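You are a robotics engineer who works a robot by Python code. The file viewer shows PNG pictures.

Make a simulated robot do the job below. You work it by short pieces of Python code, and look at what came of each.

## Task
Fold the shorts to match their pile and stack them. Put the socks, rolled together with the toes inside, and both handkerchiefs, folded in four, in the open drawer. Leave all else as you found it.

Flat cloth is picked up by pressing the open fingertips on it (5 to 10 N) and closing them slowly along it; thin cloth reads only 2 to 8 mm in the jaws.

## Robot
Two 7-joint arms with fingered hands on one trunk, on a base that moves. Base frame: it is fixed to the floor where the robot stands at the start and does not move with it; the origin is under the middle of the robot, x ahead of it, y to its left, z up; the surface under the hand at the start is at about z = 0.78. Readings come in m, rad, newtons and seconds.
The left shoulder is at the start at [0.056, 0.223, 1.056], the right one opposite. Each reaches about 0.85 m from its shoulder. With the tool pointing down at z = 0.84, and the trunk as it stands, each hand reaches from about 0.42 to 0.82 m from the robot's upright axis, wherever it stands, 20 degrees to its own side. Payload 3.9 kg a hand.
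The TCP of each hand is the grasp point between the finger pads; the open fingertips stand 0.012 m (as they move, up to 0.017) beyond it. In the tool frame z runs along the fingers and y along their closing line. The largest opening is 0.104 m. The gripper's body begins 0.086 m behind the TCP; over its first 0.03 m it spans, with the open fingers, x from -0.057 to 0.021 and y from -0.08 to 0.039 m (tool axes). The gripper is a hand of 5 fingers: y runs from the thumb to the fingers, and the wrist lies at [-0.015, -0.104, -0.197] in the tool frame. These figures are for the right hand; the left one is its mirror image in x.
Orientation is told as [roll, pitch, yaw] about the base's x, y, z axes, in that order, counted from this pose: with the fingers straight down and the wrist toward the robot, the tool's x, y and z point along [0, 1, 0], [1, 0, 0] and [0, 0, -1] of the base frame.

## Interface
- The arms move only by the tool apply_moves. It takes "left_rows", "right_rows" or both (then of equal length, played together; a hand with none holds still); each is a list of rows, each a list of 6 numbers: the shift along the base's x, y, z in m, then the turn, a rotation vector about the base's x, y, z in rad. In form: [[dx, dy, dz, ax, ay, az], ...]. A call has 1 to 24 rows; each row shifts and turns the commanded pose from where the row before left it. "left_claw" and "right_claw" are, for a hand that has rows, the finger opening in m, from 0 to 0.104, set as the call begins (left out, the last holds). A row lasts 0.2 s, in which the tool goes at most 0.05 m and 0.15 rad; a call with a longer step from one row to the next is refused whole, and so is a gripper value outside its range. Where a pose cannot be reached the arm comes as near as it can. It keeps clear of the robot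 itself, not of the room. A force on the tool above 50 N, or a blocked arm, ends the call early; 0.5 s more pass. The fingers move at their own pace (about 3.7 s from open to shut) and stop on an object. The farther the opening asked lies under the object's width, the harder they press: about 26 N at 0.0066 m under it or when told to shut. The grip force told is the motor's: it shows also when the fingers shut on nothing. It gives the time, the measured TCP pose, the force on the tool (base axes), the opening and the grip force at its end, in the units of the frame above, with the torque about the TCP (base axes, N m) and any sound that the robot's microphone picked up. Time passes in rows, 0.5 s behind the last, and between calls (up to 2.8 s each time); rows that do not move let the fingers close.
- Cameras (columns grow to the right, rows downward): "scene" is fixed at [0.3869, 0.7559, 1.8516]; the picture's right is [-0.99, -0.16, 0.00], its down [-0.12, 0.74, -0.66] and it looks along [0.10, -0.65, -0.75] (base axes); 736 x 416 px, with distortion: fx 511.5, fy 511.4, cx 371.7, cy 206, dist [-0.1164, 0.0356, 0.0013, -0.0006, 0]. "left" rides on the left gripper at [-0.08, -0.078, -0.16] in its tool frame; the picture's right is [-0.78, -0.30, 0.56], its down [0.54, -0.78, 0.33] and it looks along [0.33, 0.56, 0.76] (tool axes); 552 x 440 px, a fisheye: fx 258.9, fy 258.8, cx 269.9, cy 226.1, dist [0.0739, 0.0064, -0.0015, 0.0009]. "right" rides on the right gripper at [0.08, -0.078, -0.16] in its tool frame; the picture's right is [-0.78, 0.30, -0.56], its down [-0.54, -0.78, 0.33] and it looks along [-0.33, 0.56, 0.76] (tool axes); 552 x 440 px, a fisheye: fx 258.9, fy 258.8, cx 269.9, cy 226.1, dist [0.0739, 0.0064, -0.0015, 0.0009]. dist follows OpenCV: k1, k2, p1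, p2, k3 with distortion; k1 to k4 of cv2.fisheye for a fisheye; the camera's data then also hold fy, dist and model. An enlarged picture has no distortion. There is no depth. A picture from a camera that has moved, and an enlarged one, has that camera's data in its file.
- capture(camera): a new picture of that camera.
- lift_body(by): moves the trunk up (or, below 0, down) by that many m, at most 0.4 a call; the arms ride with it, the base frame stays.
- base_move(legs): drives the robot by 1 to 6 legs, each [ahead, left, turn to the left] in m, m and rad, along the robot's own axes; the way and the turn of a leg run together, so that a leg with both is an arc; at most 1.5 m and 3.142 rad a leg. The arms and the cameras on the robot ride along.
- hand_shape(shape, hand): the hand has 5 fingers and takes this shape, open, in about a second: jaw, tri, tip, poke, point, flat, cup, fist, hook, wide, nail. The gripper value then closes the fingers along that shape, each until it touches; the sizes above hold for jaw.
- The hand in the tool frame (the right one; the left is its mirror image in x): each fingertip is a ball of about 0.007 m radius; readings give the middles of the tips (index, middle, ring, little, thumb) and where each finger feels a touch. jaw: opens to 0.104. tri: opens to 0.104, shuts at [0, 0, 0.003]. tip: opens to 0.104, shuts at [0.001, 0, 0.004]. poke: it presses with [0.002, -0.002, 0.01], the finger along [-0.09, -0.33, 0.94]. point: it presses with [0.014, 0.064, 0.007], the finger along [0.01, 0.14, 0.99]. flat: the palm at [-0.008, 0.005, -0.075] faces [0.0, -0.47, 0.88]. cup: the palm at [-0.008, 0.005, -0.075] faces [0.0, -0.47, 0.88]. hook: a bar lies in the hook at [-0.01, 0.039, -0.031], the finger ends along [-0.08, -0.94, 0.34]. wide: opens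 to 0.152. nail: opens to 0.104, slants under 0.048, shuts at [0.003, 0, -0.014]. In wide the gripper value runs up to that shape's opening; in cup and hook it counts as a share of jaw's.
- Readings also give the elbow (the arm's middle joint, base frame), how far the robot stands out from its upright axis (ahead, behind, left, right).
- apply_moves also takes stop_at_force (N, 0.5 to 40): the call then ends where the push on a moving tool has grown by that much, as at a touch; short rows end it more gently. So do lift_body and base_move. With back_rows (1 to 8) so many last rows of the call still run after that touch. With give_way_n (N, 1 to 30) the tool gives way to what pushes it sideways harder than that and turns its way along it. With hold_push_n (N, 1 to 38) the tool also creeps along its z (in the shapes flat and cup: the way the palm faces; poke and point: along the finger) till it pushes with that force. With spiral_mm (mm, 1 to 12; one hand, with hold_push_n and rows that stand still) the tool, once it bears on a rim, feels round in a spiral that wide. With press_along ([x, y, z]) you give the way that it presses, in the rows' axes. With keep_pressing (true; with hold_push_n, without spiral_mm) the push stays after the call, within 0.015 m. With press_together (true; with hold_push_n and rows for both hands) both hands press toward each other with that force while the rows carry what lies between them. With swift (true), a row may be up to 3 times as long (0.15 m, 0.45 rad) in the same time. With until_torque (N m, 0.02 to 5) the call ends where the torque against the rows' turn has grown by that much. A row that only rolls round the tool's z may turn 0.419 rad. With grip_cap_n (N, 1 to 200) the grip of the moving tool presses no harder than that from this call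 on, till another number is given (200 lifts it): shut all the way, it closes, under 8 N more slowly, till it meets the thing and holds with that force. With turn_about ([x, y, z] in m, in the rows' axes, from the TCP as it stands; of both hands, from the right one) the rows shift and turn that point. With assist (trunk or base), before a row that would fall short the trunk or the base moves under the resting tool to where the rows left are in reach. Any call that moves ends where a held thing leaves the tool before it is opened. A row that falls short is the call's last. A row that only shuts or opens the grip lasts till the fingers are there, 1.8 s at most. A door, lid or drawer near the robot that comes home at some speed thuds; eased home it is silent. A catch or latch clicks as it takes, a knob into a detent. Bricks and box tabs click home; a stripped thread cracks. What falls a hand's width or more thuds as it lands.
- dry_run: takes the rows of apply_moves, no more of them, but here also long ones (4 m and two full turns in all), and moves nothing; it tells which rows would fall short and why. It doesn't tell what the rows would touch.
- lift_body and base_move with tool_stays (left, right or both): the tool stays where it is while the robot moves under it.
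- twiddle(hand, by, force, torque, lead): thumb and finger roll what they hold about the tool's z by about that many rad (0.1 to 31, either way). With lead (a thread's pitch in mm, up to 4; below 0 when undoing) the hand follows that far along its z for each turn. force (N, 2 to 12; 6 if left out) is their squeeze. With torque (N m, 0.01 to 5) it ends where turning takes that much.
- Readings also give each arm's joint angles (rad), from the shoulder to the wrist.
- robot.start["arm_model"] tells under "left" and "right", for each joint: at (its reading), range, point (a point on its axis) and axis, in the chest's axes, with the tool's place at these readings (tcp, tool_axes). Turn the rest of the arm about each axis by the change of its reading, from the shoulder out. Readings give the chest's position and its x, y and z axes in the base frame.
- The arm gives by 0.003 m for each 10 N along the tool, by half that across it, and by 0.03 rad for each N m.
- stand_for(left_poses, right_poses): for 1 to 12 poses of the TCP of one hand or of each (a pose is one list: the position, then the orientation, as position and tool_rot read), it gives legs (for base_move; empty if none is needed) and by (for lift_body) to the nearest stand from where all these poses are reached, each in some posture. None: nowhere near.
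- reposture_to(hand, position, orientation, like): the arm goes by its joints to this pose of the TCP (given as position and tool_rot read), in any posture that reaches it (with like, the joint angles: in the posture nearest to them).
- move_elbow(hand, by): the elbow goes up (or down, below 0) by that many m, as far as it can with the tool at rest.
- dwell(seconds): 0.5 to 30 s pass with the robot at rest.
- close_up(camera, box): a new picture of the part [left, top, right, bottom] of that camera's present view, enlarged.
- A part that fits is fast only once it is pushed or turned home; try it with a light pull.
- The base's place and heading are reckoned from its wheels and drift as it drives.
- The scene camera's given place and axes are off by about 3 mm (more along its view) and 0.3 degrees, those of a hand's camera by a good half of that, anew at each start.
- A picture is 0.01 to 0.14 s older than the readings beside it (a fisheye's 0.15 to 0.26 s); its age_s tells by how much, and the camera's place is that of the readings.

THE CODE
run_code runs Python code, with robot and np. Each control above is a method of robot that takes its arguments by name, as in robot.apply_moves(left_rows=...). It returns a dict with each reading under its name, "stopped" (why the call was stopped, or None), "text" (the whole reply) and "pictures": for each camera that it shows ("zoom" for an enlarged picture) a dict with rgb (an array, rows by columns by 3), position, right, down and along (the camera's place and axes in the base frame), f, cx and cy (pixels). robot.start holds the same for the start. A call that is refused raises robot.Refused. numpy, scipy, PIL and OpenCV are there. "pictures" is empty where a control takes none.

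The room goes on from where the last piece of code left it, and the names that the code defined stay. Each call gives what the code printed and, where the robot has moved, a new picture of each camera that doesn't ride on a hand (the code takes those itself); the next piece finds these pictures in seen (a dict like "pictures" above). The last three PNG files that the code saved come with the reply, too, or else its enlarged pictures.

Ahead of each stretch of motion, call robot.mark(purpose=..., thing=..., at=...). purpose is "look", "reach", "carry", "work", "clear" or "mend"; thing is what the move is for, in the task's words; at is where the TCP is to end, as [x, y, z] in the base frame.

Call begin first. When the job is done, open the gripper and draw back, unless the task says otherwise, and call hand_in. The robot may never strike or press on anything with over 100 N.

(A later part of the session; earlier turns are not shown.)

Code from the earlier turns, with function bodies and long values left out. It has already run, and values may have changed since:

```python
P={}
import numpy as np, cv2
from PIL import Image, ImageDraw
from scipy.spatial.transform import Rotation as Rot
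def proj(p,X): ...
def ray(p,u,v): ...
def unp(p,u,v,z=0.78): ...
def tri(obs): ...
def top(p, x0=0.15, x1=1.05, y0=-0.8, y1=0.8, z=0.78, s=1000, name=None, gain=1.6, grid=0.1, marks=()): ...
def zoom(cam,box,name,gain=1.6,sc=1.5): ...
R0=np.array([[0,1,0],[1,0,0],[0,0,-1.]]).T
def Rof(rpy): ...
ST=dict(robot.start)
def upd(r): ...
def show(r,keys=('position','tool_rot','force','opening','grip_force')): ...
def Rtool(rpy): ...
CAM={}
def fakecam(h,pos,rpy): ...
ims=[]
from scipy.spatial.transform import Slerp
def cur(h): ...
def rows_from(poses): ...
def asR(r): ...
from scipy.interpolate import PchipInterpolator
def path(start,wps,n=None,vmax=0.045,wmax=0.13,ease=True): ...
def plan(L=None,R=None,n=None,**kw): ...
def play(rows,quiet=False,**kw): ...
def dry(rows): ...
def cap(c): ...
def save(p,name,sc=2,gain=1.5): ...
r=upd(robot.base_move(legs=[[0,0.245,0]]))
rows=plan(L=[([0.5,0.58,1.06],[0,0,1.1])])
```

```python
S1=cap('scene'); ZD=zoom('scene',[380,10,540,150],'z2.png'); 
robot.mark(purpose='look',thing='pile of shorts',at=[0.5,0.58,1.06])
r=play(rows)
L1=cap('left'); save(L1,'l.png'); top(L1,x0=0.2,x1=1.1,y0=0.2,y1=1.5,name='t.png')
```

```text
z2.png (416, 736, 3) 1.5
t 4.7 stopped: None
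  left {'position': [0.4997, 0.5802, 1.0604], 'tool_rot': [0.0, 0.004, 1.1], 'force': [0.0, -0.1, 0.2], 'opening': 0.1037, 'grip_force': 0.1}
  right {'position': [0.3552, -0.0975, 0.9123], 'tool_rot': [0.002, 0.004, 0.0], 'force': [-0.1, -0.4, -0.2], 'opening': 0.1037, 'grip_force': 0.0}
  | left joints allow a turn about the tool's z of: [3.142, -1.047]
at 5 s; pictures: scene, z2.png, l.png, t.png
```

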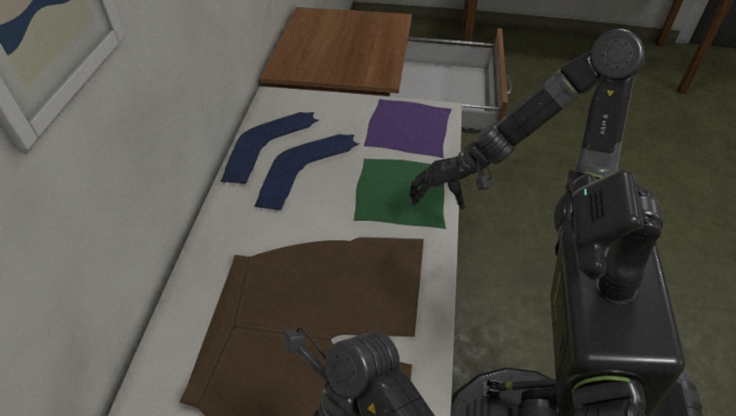

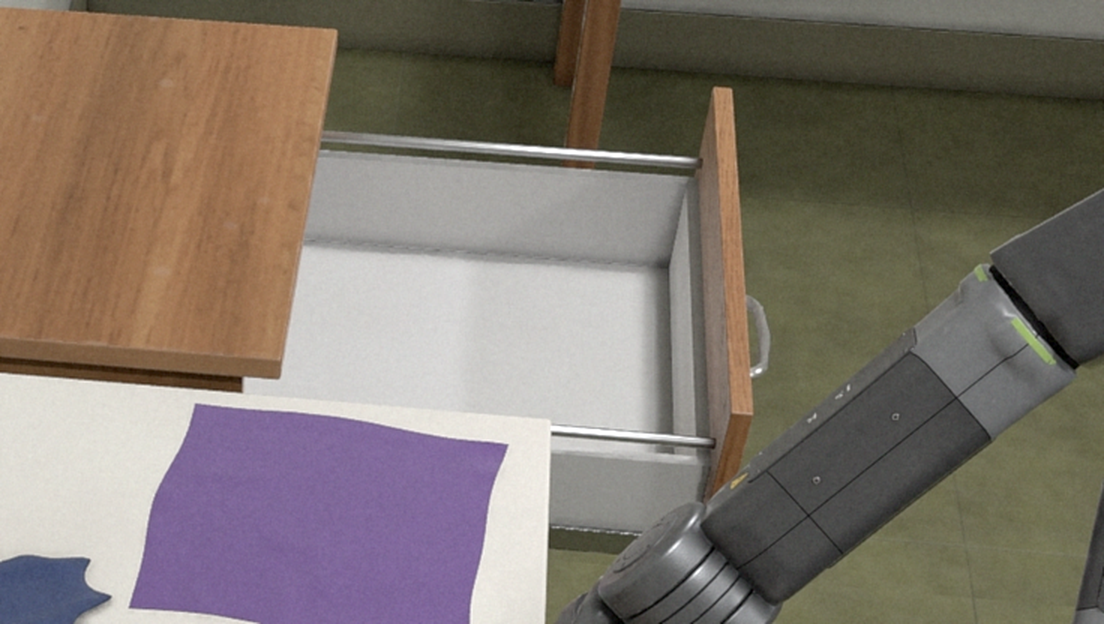

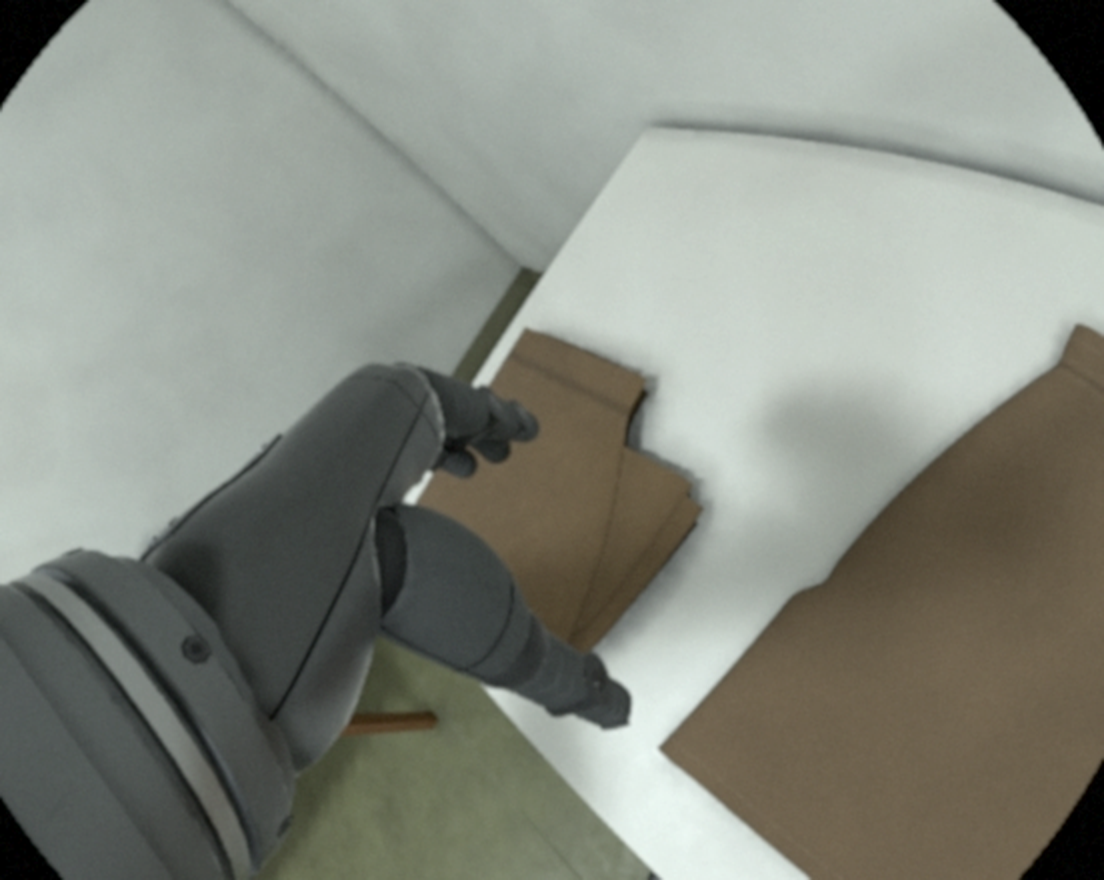

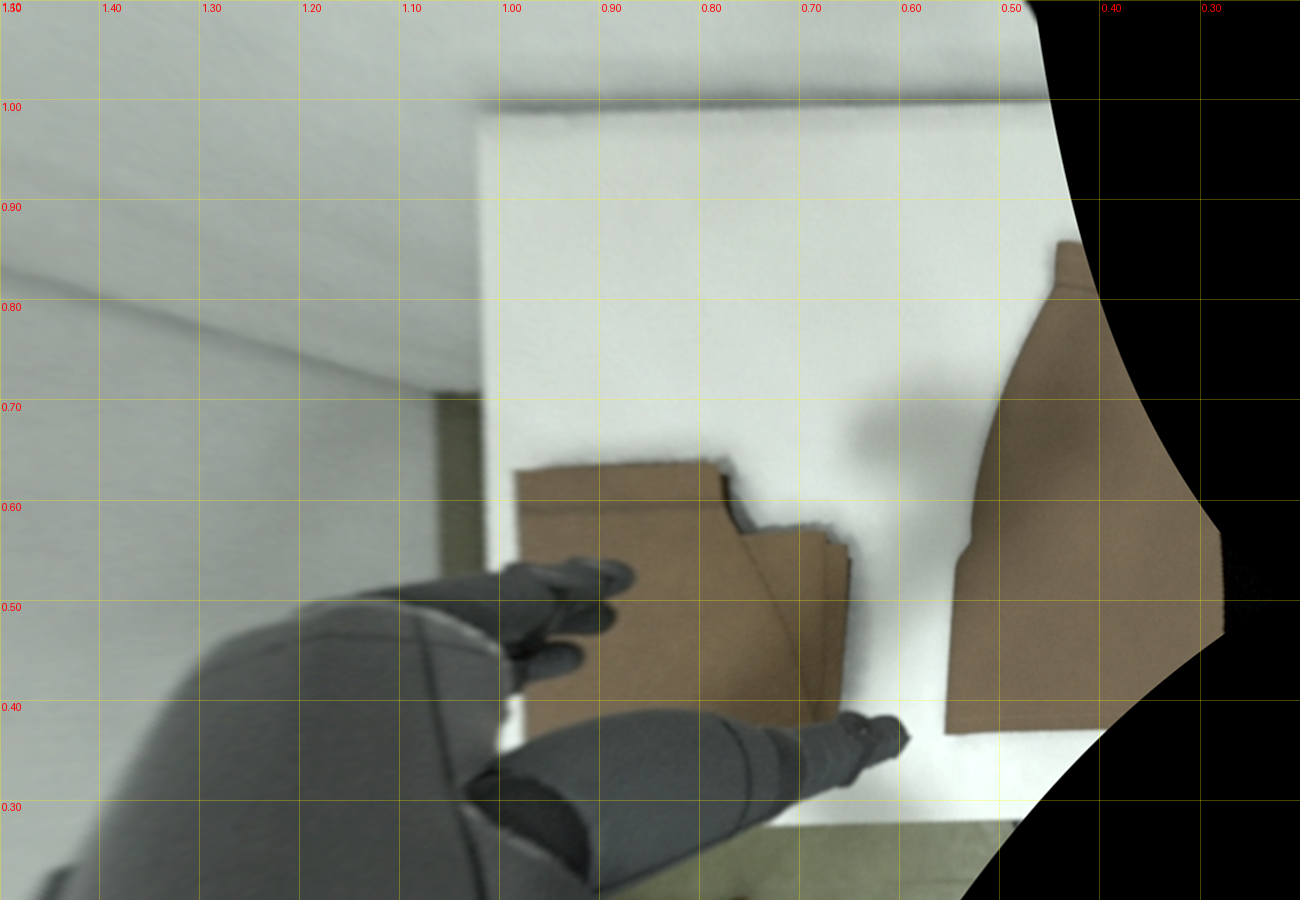

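```python
ZP=zoom('left',[180,140,380,360],'z1.png',gain=1.9,sc=2)
ZP2=zoom('left',[270,170,370,330],'z2.png',gain=1.9,sc=2)
top(ZP,x0=0.25,x1=0.75,y0=0.55,y1=1.05,z=0.80,s=2000,name='t.png',grid=0.05,gain=2)
```

```text
z1.png (552, 552, 3) 2
z2.png (552, 552, 3) 2
at 5 s; pictures: z1.png, z2.png, t.png
```

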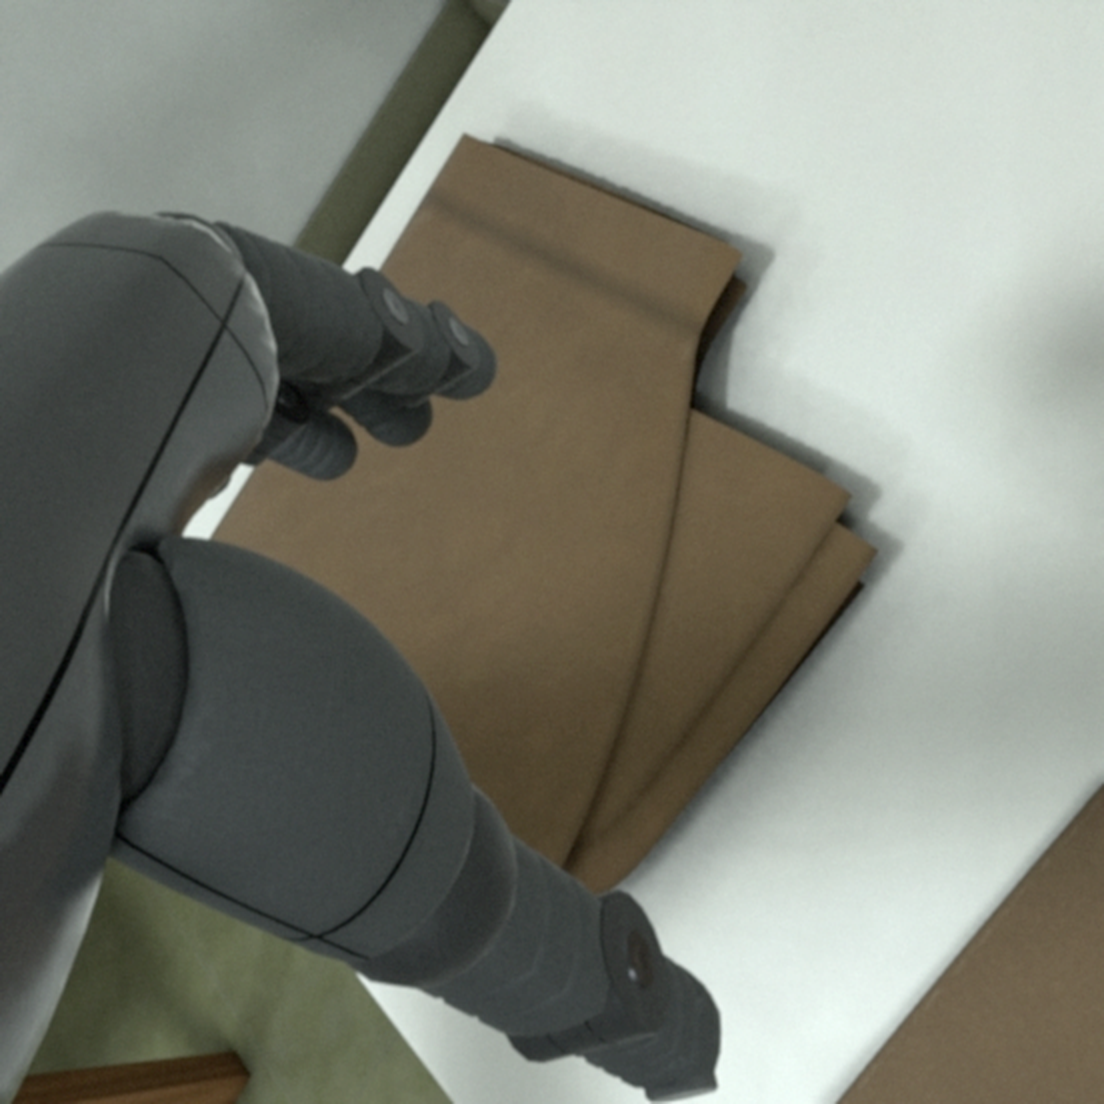

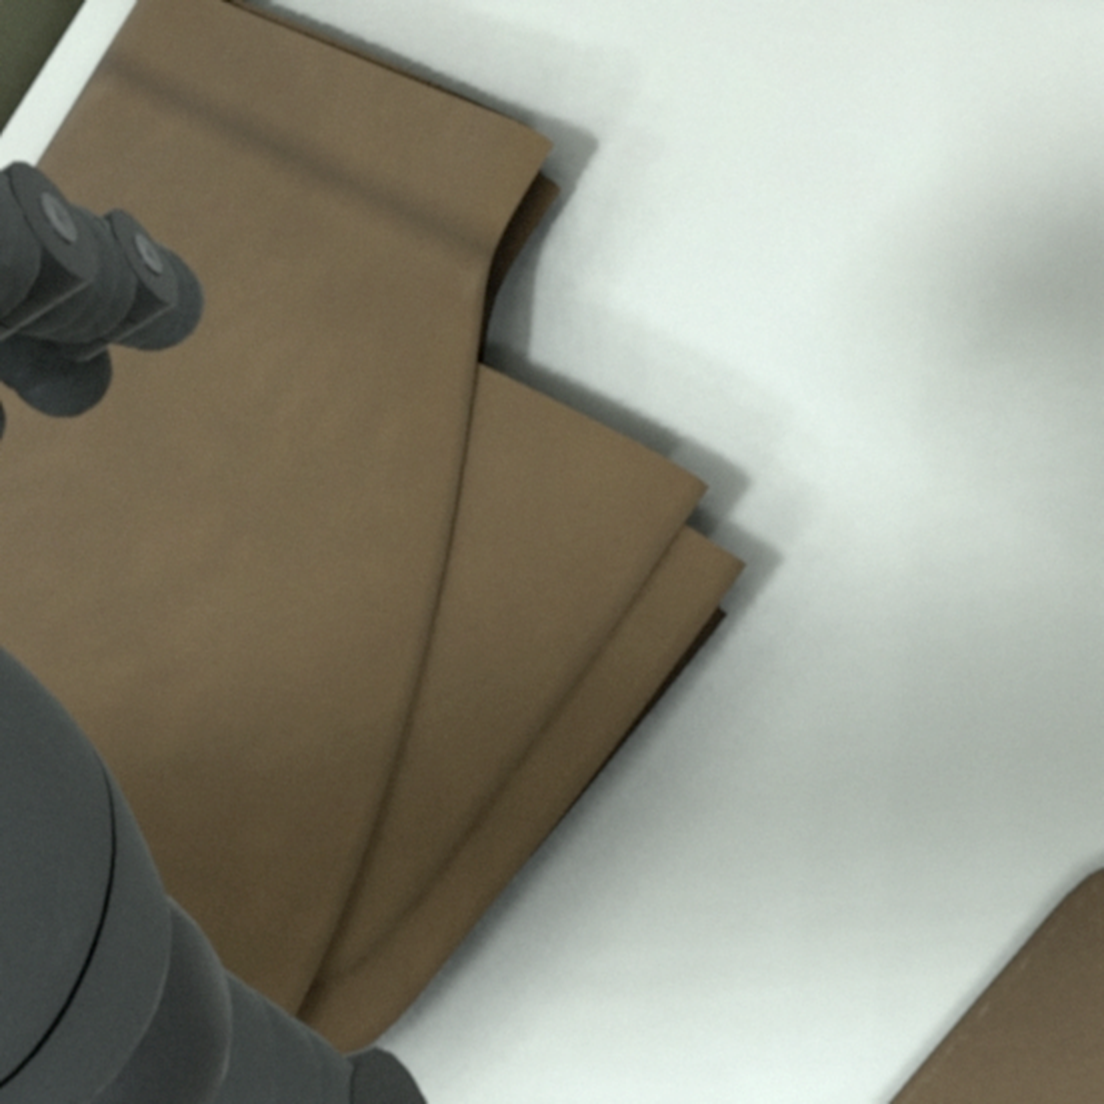

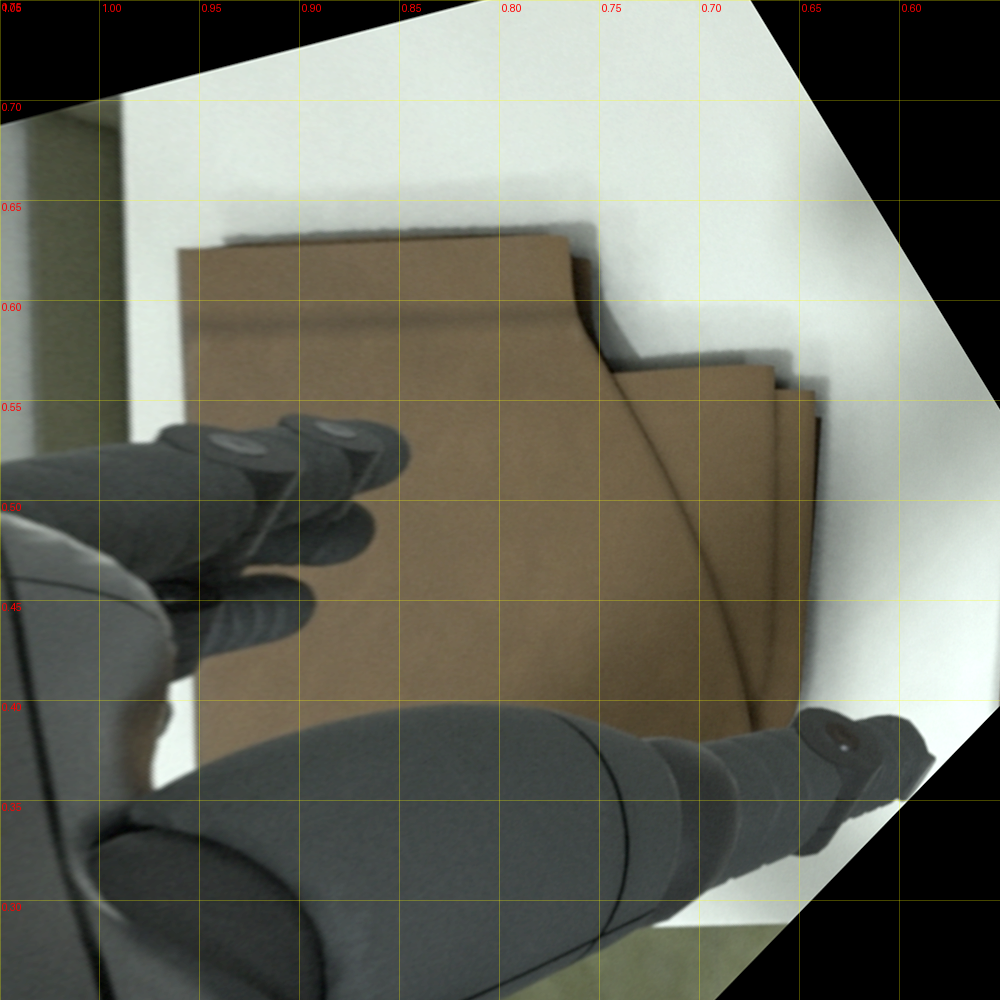

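```python
import time
from scipy.optimize import least_squares
AM=robot.start['arm_model']
def fk(h,q,pts=False):
    m=AM[h]; Rr=np.eye(3); t=np.zeros(3); out=[]
    for i in range(7):
        p=np.array(m['point'][i]); a=np.array(m['axis'][i]); a=a/np.linalg.norm(a)
        out.append(Rr@p+t)
        th=q[i]-m['at'][i]; K=np.array([[0,-a[2],a[1]],[a[2],0,-a[0]],[-a[1],a[0],0]])
        Ri=np.eye(3)+np.sin(th)*K+(1-np.cos(th))*K@K
        t=t+Rr@(p-Ri@p); Rr=Rr@Ri
    pos=Rr@np.array(m['tcp'])+t; T=Rr@np.array(m['tool_axes']).T
    return (pos,T,np.array(out)) if pts else (pos,T)
def chest(): return np.array(ST['chest position']),np.array(ST['chest axes']).T
cp,cR=chest()
for h in('left','right'):
    p,T,o=fk(h,ST[f'{h}_joint angles'],True); print(h,cp+cR@p,ST[f'{h}_position'],np.round((cR@T)-Rtool(ST[f'{h}_tool_rot']),3).tolist(), np.round(cp+o@cR.T,3).tolist())
print(ST['text'])
t=time.time(); r=robot.dry_run(left_rows=[[0,0,-0.1,0,0,0]]); print(time.time()-t, r.keys())
```

```text
left [0.49836203 0.58211124 1.06116267] [0.4997, 0.5802, 1.0604] [[-0.0, -0.001, 0.0], [-0.001, 0.0, -0.002], [-0.001, -0.002, 0.0]] [[0.055, 0.402, 1.056], [0.055, 0.472, 1.056], [0.101, 0.545, 1.103], [0.222, 0.705, 1.215], [0.299, 0.647, 1.236], [0.438, 0.497, 1.259], [0.453, 0.526, 1.215]]
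right [ 0.35430993 -0.09622036  0.91386863] [0.3552, -0.0975, 0.9123] [[-0.001, -0.0, 0.003], [0.0, 0.001, -0.002], [-0.002, 0.003, 0.0]] [[0.055, 0.095, 1.057], [0.055, 0.026, 1.057], [0.046, -0.028, 1.139], [0.043, -0.161, 1.327], [0.118, -0.153, 1.263], [0.25, -0.111, 1.111], [0.283, -0.111, 1.067]]
time_s: 4.7
left_position: [0.4997, 0.5802, 1.0604]
left_tool_rot: [0.0, 0.004, 1.1]
left_force: [0.0, -0.1, 0.2]
left_wrist_torque: [0.0, 0.0, 0.0]
left_opening: 0.1037
left_grip_force: 0.1
left_shape: jaw
left_fingertips: [[-0.006, 0.0585, 0.0033], [0.0111, 0.0593, 0.0038], [0.0289, 0.0607, 0.0005], [0.043, 0.0571, -0.0193], [0.0001, -0.0586, 0.0022]]
left_joint angles: [2.529, 0.845, -1.997, 1.754, 1.475, -1.869, 1.794]
left_elbow: [0.223, 0.703, 1.216]
right_position: [0.3552, -0.0975, 0.9123]
right_tool_rot: [0.002, 0.004, 0.0]
right_force: [-0.1, -0.4, -0.2]
right_wrist_torque: [0.05, -0.03, 0.03]
right_opening: 0.1037
right_grip_force: 0.0
right_shape: jaw
right_fingertips: [[0.0058, 0.0578, 0.003], [-0.011, 0.0591, 0.004], [-0.0276, 0.0589, 0.0004], [-0.0425, 0.0565, -0.0201], [-0.0002, -0.0592, 0.0019]]
right_joint angles: [0.274, 2.562, -0.454, 2.478, 1.211, -0.218, 1.244]
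right_elbow: [0.043, -0.163, 1.326]
left joints allow a turn about the tool's z of: [3.142, -1.047]
trunk travel left (down, up): [-0.18, 0.211]
robot x, y, heading: [-0.0004, 0.2454, 0.001]
stands out: [0.54, 0.42, 0.53, 0.48]
chest position: [0.0169, 0.2471, 1.0621]
chest axes: [[0.9871, 0.0008, -0.1598], [-0.0008, 1.0, 0.0], [0.1598, 0.0001, 0.9871]]
0.053954362869262695 dict_keys(['stopped', 'text', 'every row is in reach', 'left fingertips at the last pose, as now bent (base frame)', 'pictures'])
at 5 s; pictures: scene
```

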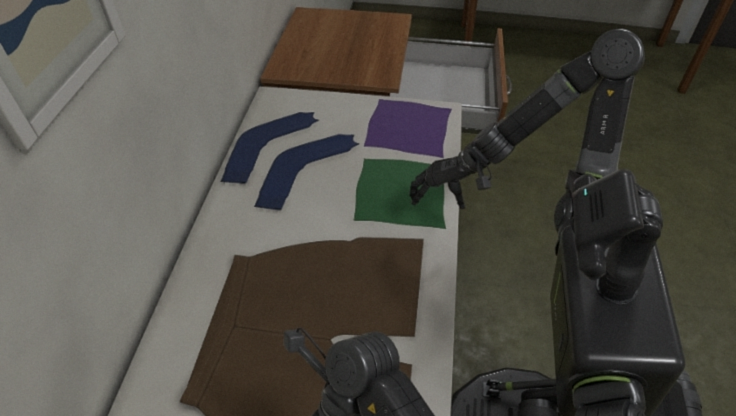

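```python
def tf(w,base):
    b0=ST['robot x, y, heading']
    if base is None: return (np.array(w[0],float),asR(w[1]))
    Rz=Rot.from_euler('z',b0[2]-base[2])
    p=Rz.apply(np.array(w[0],float)-[base[0],base[1],-(base[3] if len(base)>3 else 0)*-1])+[b0[0],b0[1],0]
    return (p,Rz*asR(w[1]))
def dr(L=None,R=None,base=None,full=False):
    kw={}
    for h,w in(('left',L),('right',R)):
        if w: kw[f'{h}_rows']=rows_from([cur(h)]+[tf(x,base if len(x)<3 else x[2]) for x in w])
    try: r=robot.dry_run(**kw)
    except robot.Refused as e: return 'REF '+str(e)
    t=' | '.join(l for l in r['text'].split('\n') if 'fingertips at the last' not in l)
    return t
for yaw in(0,-0.8,-1.57):
    print('left yaw',yaw)
    for x in np.arange(0.85,0.24,-0.05):
        print(f'{x:.2f}',''.join('#' if 'every row' in dr(L=[([0.5,0.5,0.95],[0,0,yaw/2]),([x,0.245+y,0.793],[0,0,yaw])]) else '.' for y in np.arange(0.6,-0.41,-0.05)))
print(dr(L=[([0.5,0.5,0.95],[0,0,-0.7]),([0.8,0.45,0.793],[0,0,-1.57])]))
print(dr(L=[([0.5,0.5,0.95],[0,0,-0.7]),([0.3,0.3,0.793],[0,0,-1.57])]))
```

```text
left yaw 0
0.85 .....................
0.80 .....................
0.75 ....#########........
0.70 ..#############......
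0.65 ################.....
0.60 #################....
0.55 #################....
0.50 #################....
0.45 #################....
0.40 #################....
0.35 ######.....######....
0.30 #####.......#####....
0.25 ####.................
left yaw -0.8
0.85 .....................
0.80 .....................
0.75 .....................
0.70 .....##########......
0.65 ...#############.....
0.60 ..###############....
0.55 .#################...
0.50 ##################...
0.45 ###################..
0.40 ###################..
0.35 ###################..
0.30 #######.....######...
0.25 ######........####...
left yaw -1.57
0.85 .....................
0.80 .....................
0.75 .....................
0.70 .....................
0.65 .......######........
0.60 ....############.....
0.55 ...##############....
0.50 .#################...
0.45 .##################..
0.40 ###################..
0.35 ###################..
0.30 ###################..
0.25 #########...#######..
left hand would fall short: row 2 (row 2: the arm is stretched; short by 0.119 m and 0.297 rad; no clear posture reaches the last pose from here; it does with the base 0.2 m ahead and 0.0 to the left; with assist the robot looks for a place from which the rows are in reach)
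every row is in reach
at 5 s; pictures: scene
```

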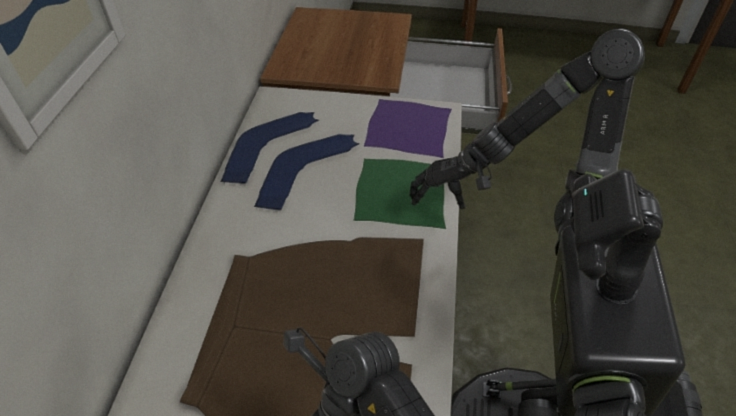

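```python
def crop(p,box,name,sc=4,gain=2.5,step=20):
    im=(255*np.clip(p['rgb']/255.*gain,0,1)**0.8).astype(np.uint8)
    I=Image.fromarray(im).crop(box); I=I.resize((I.width*sc,I.height*sc),Image.LANCZOS); D=ImageDraw.Draw(I,'RGBA')
    for u in range((box[0]+step-1)//step*step,box[2],step):
        c=(u+.5-box[0])*sc; D.line([(c,0),(c,I.height)],fill=(255,255,0,50)); D.text((c+2,0),str(u),fill=(255,0,0))
    for v in range((box[1]+step-1)//step*step,box[3],step):
        c=(v+.5-box[1])*sc; D.line([(0,c),(I.width,c)],fill=(255,255,0,50)); D.text((0,c),str(v),fill=(255,0,0))
    I.save(name)
crop(P['scene'],(440,100,736,416),'a.png',sc=3); crop(cap('scene'),(440,100,736,416),'b.png',sc=3)
R1=cap('right'); save(R1,'r.png')
```

```text
at 5 s; pictures: a.png, b.png, r.png
```

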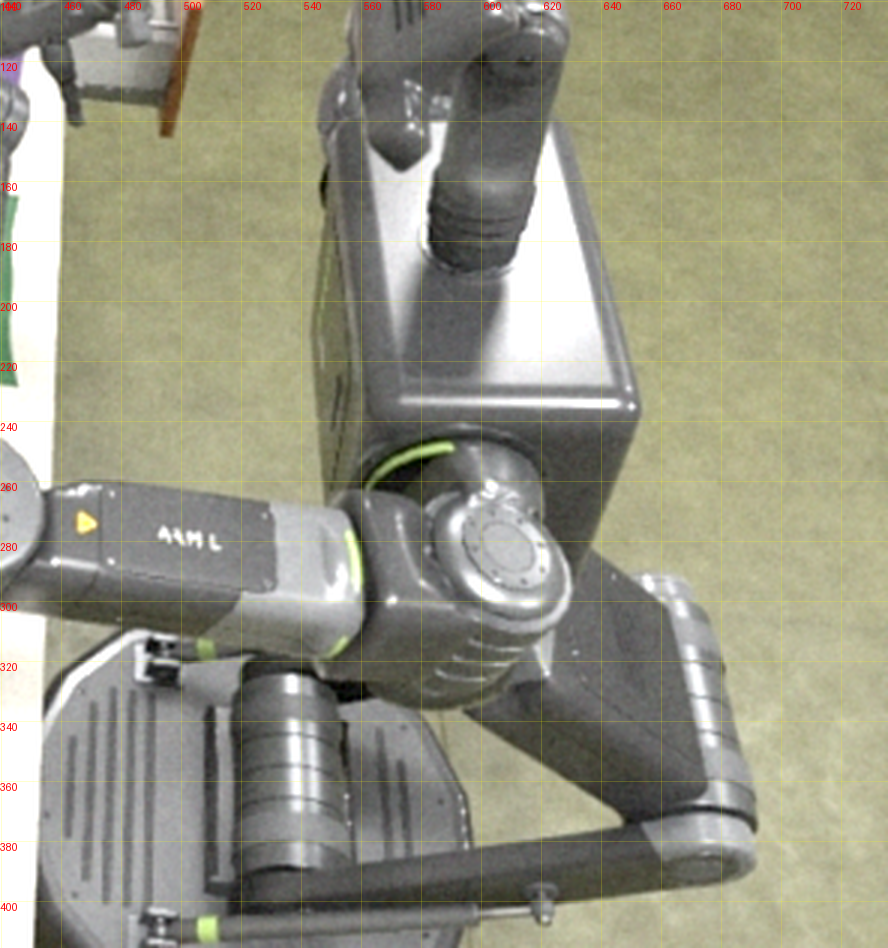

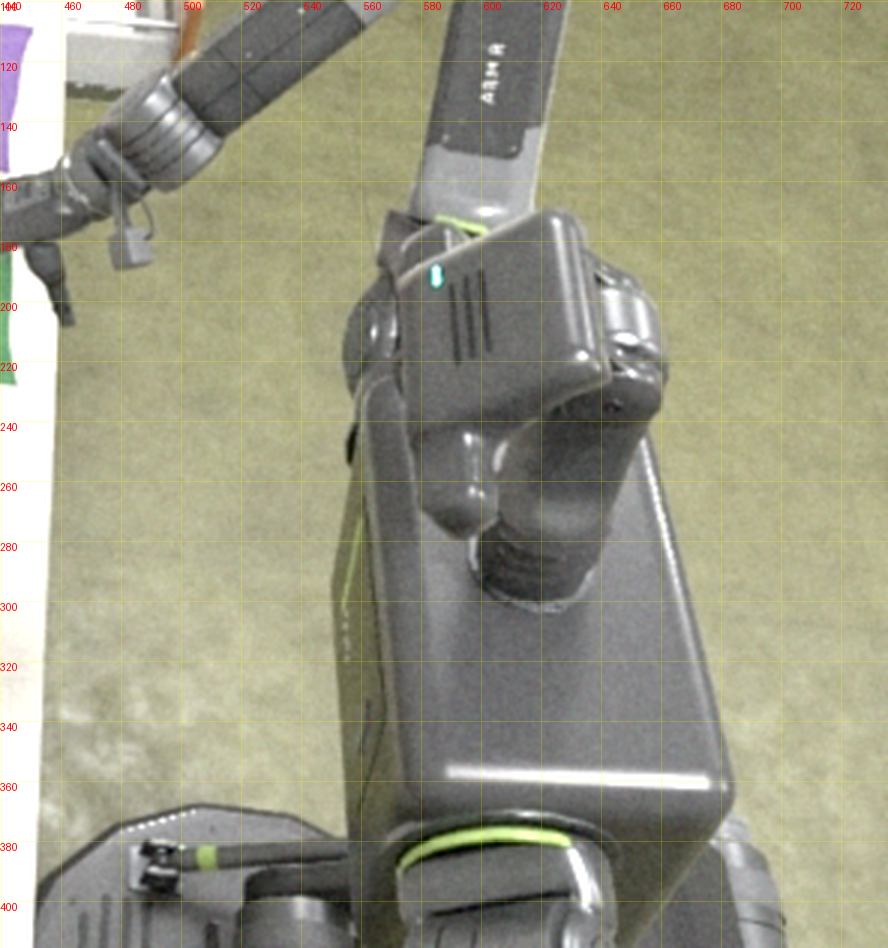

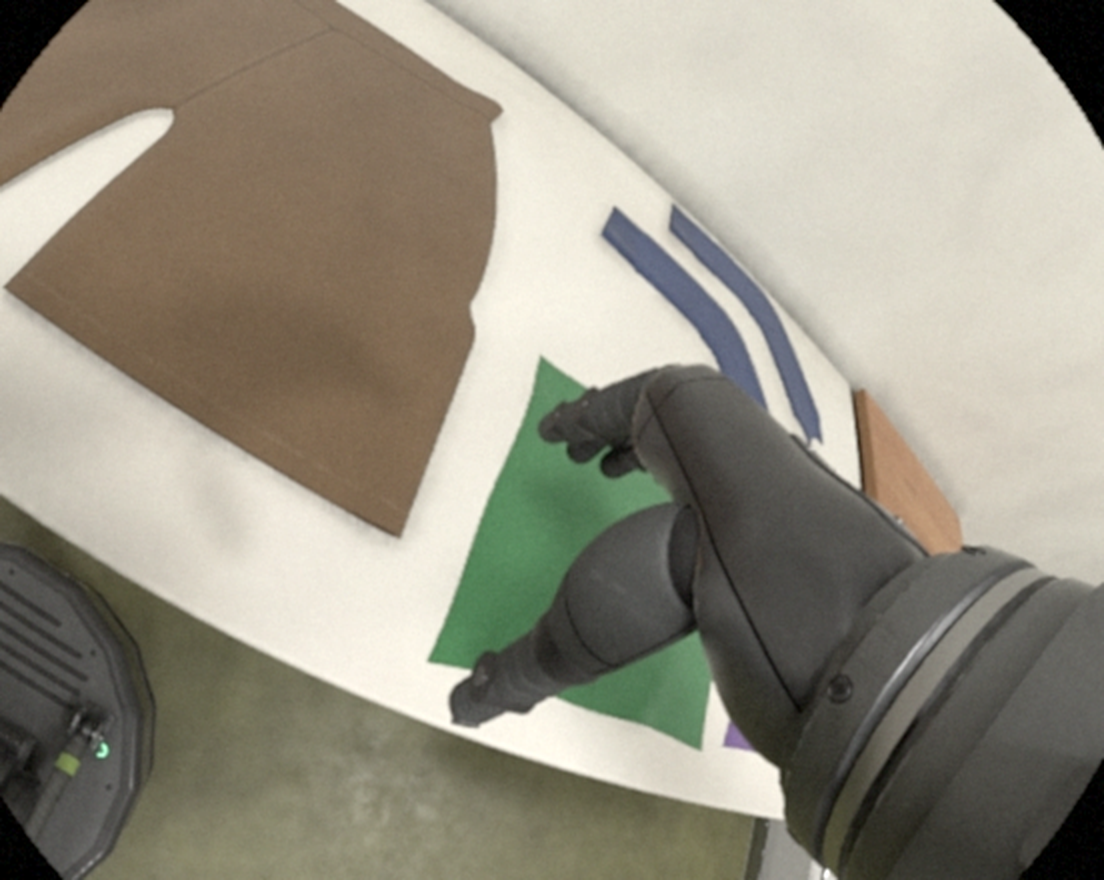

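```python
pb=dict(S1); pb['position']=S1['position']-np.array([0.003,0.2447,0])
for a,b in [((563,236),(575,364)),((544,212),(550,296)),((652,236),(683,364)),((551,142),(561,228)),((547,160),(557,247))]:
    print(tri([(P['scene'],*a),(pb,*b)]))
print(unp(P['scene'],452,360,0.25),unp(P['scene'],595,375,0.25),unp(P['scene'],500,308,0.25))
```

```text
(array([0.13644406, 0.15632793, 1.14255191]), [array([ 0.7, -0.1]), array([-0.8,  0. ])])
(array([ 0.09301069, -0.11816029,  0.9004941 ]), [array([ 0.4, -0. ]), array([-0.5,  0. ])])
(array([-0.02185069,  0.1428152 ,  1.15697021]), [array([ 1.1, -0.3]), array([-1.4,  0.1])])
(array([ 0.13066462, -0.12553613,  1.11985518]), [array([ 0.8, -0.1]), array([-0.9,  0.1])])
(array([ 0.12902648, -0.11229748,  1.07852816]), [array([ 1.3, -0.2]), array([-1.5,  0.1])])
[ 0.23804163 -0.00229497  0.25      ] [-0.23942436 -0.01532911  0.25      ] [ 0.07941185 -0.22656859  0.25      ]
at 5 s; pictures: none, as the robot has not moved
```

```python
def tf(w,base):
    b0=ST['robot x, y, heading']
    if base is None: return (np.array(w[0],float),asR(w[1]))
    Rz=Rot.from_euler('z',b0[2]-base[2])
    p=Rz.apply(np.array(w[0],float)-[base[0],base[1],base[3] if len(base)>3 else 0])+[b0[0],b0[1],0]
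    return (p,Rz*asR(w[1]))
def Rx(a): return Rot.from_rotvec([a,0,0])
def Ry(a): return Rot.from_rotvec([0,a,0])
def Rz(a): return Rot.from_rotvec([0,0,a])
def foldA(opt,th,bx,by,D,yf=1.57,yn=1.57,tilt=0.55):
    b0=(bx,by,th); b1=(bx,by-D,th)
    sn=-1 if opt==1 else 1
    Rn=Rz(sn*yn); Rf=Rz(-sn*yf)
    N=[([0.41,0.536,0.90],Rn,b0),([0.41,0.536,0.793],Rn,b0),([0.41,0.239+D/2,0.793+0.2],Rn,b0),([0.41,-0.058,0.81],Rx(tilt)*Rn,b1)]
    F=[([0.78,0.43,0.90],Rf,b0),([0.81,0.43,0.793],Rf,b0),([0.81,0.246+D/2,0.793+0.11],Rf,b0),([0.81,0.062,0.81],Rx(tilt)*Rf,b1)]
    Lw,Rw=(N,F) if opt==1 else (F,N)
    Lw=[([0.5,0.55,1.0],Rz(0),None)]+Lw; Rw=[([0.45,-0.05,0.98],Rz(0.6),None)]+Rw
    return dr(L=Lw,R=Rw)
t0=time.time()
for opt in(1,2):
  for th in(0,0.3,0.6,0.85):
    th=th if opt==1 else -th
    for bx in(0.08,0.12,0.16):
      for D in (0.2,0.3):
        ok=[round(by,2) for by in np.arange(0.1,0.9,0.05) if 'every row' in foldA(opt,th,bx,by,D)]
        if ok: print(opt,th,bx,D,ok)
print(time.time()-t0)
```

```text
1 0.3 0.12 0.3 [np.float64(0.3)]
1 0.3 0.16 0.3 [np.float64(0.25), np.float64(0.3), np.float64(0.35)]
1 0.6 0.08 0.3 [np.float64(0.25)]
1 0.6 0.12 0.2 [np.float64(0.15)]
1 0.6 0.12 0.3 [np.float64(0.15), np.float64(0.2), np.float64(0.25)]
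1 0.6 0.16 0.2 [np.float64(0.1), np.float64(0.15)]
1 0.6 0.16 0.3 [np.float64(0.1), np.float64(0.15), np.float64(0.2), np.float64(0.25)]
1 0.85 0.08 0.3 [np.float64(0.15)]
1 0.85 0.12 0.3 [np.float64(0.1), np.float64(0.15)]
1 0.85 0.16 0.2 [np.float64(0.1)]
1 0.85 0.16 0.3 [np.float64(0.1), np.float64(0.15), np.float64(0.2)]
2 -0.3 0.12 0.3 [np.float64(0.3), np.float64(0.35)]
2 -0.3 0.16 0.2 [np.float64(0.35)]
2 -0.3 0.16 0.3 [np.float64(0.35), np.float64(0.4), np.float64(0.45)]
2 -0.6 0.08 0.3 [np.float64(0.45)]
2 -0.6 0.12 0.2 [np.float64(0.4)]
2 -0.6 0.12 0.3 [np.float64(0.4), np.float64(0.45), np.float64(0.5)]
2 -0.6 0.16 0.2 [np.float64(0.4), np.float64(0.45)]
2 -0.6 0.16 0.3 [np.float64(0.4), np.float64(0.45), np.float64(0.5), np.float64(0.55)]
2 -0.85 0.08 0.3 [np.float64(0.5), np.float64(0.55)]
2 -0.85 0.12 0.2 [np.float64(0.5)]
2 -0.85 0.12 0.3 [np.float64(0.5), np.float64(0.55), np.float64(0.6)]
2 -0.85 0.16 0.2 [np.float64(0.5), np.float64(0.55)]
2 -0.85 0.16 0.3 [np.float64(0.5), np.float64(0.55), np.float64(0.6), np.float64(0.65)]
427.7958114147186
at 5 s; pictures: scene
```

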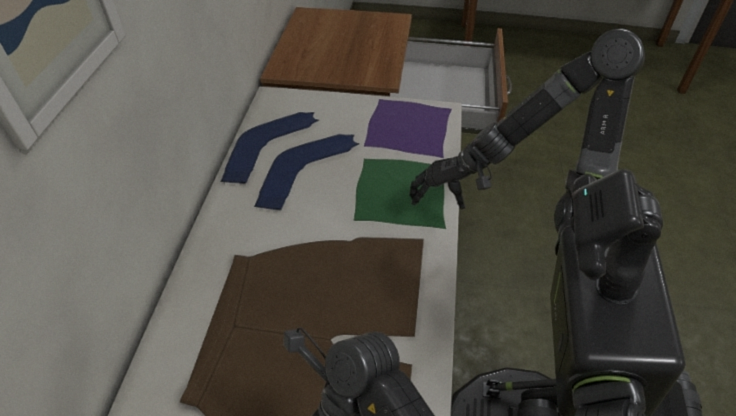

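```python
ims=[]
for pos,rpy in [([0.47,0.56,1.03],[0,0,0.45]),([0.47,0.56,1.03],[0,0,0.2]),([0.45,0.54,1.03],[0,0,0.0]),([0.5,0.56,1.05],[0,0,0.3])]:
    top(fakecam('left',pos,rpy),x0=0.2,x1=1.1,y0=0,y1=1.3,s=500,name='tmp.png'); ims.append(np.array(Image.open('tmp.png')))
Image.fromarray(np.vstack([np.hstack(ims[:2]),np.hstack(ims[2:])])).save('tmp.png')
print(dr(L=[([0.47,0.56,1.03],[0,0,0.2])],R=[([0.29,-0.07,0.93],[0,0,0.8])]))
print(unp(L1,217,360,0),unp(L1,175,363,0.0),unp(L1,175,363,0.3),unp(L1,262,134,0))
```

```text
every row is in reach
[-0.4046159   1.25280446  0.        ] [-0.74331387  1.52530144  0.        ] [-0.42870749  1.26719242  0.3       ] [1.00611888 2.09031745 0.        ]
at 5 s; pictures: scene, tmp.png
```

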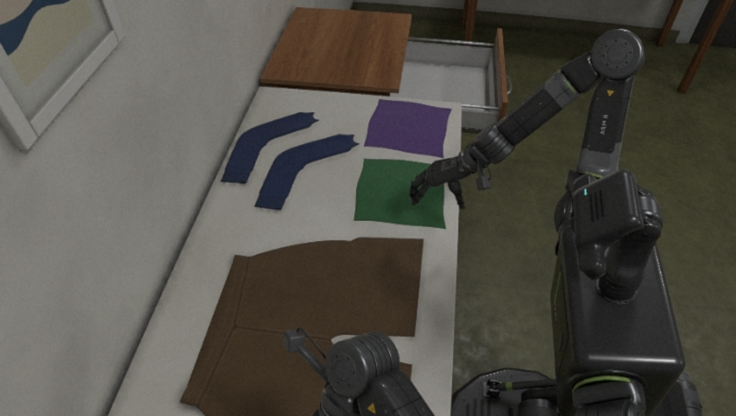

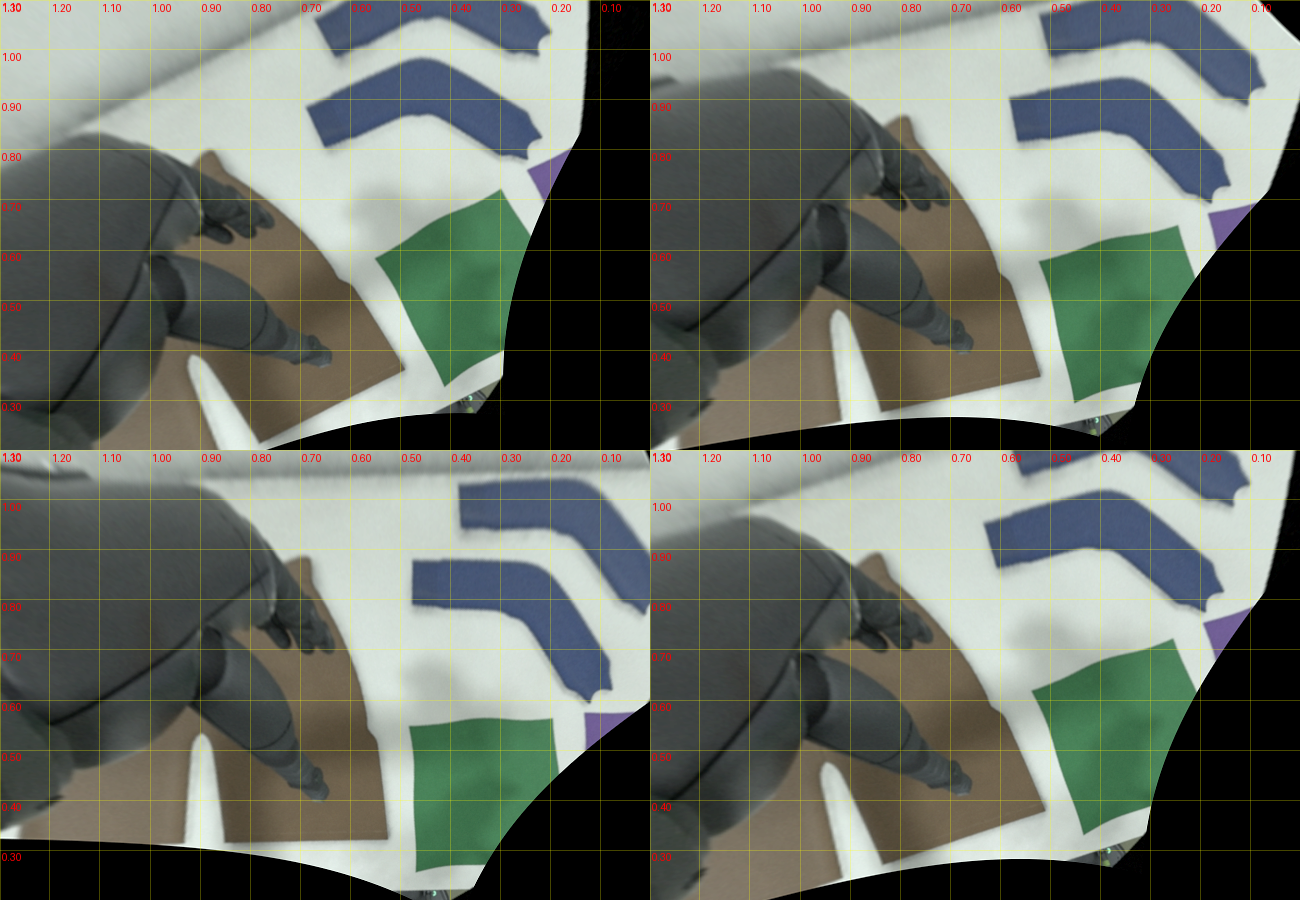

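```python
robot.mark(purpose='reach',thing='shorts',at=[0.46,0.55,1.02])
rows=plan(L=[([0.46,0.55,1.02],[0,0,0.05])],R=[([0.29,-0.07,0.93],[0,0,0.8])])
r=play(rows,left_claw=0.045,right_claw=0.045)
L2=cap('left'); R2=cap('right'); save(R2,'r.png',gain=2)
ZP3=zoom('left',[130,240,370,440],'z1.png',gain=1.9,sc=2)
top(L2,x0=0.25,x1=0.75,y0=0.45,y1=1.05,z=0.80,s=2000,name='t.png',grid=0.05,gain=2)
```

```text
t 7.2 stopped: None
  left {'position': [0.4597, 0.5496, 1.0201], 'tool_rot': [0.004, -0.005, 0.047], 'force': [0.3, -0.4, 0.0], 'opening': 0.0445, 'grip_force': 0.1}
  right {'position': [0.2898, -0.0697, 0.9307], 'tool_rot': [0.0, -0.003, 0.799], 'force': [0.0, -0.2, -0.2], 'opening': 0.0449, 'grip_force': 0.0}
  | left joints allow a turn about the tool's z of: [3.142, -2.443]
  | right joints allow a turn about the tool's z of: [0.175, -3.316]
z1.png (552, 552, 3) 2
at 7 s; pictures: scene, r.png, z1.png, t.png
```

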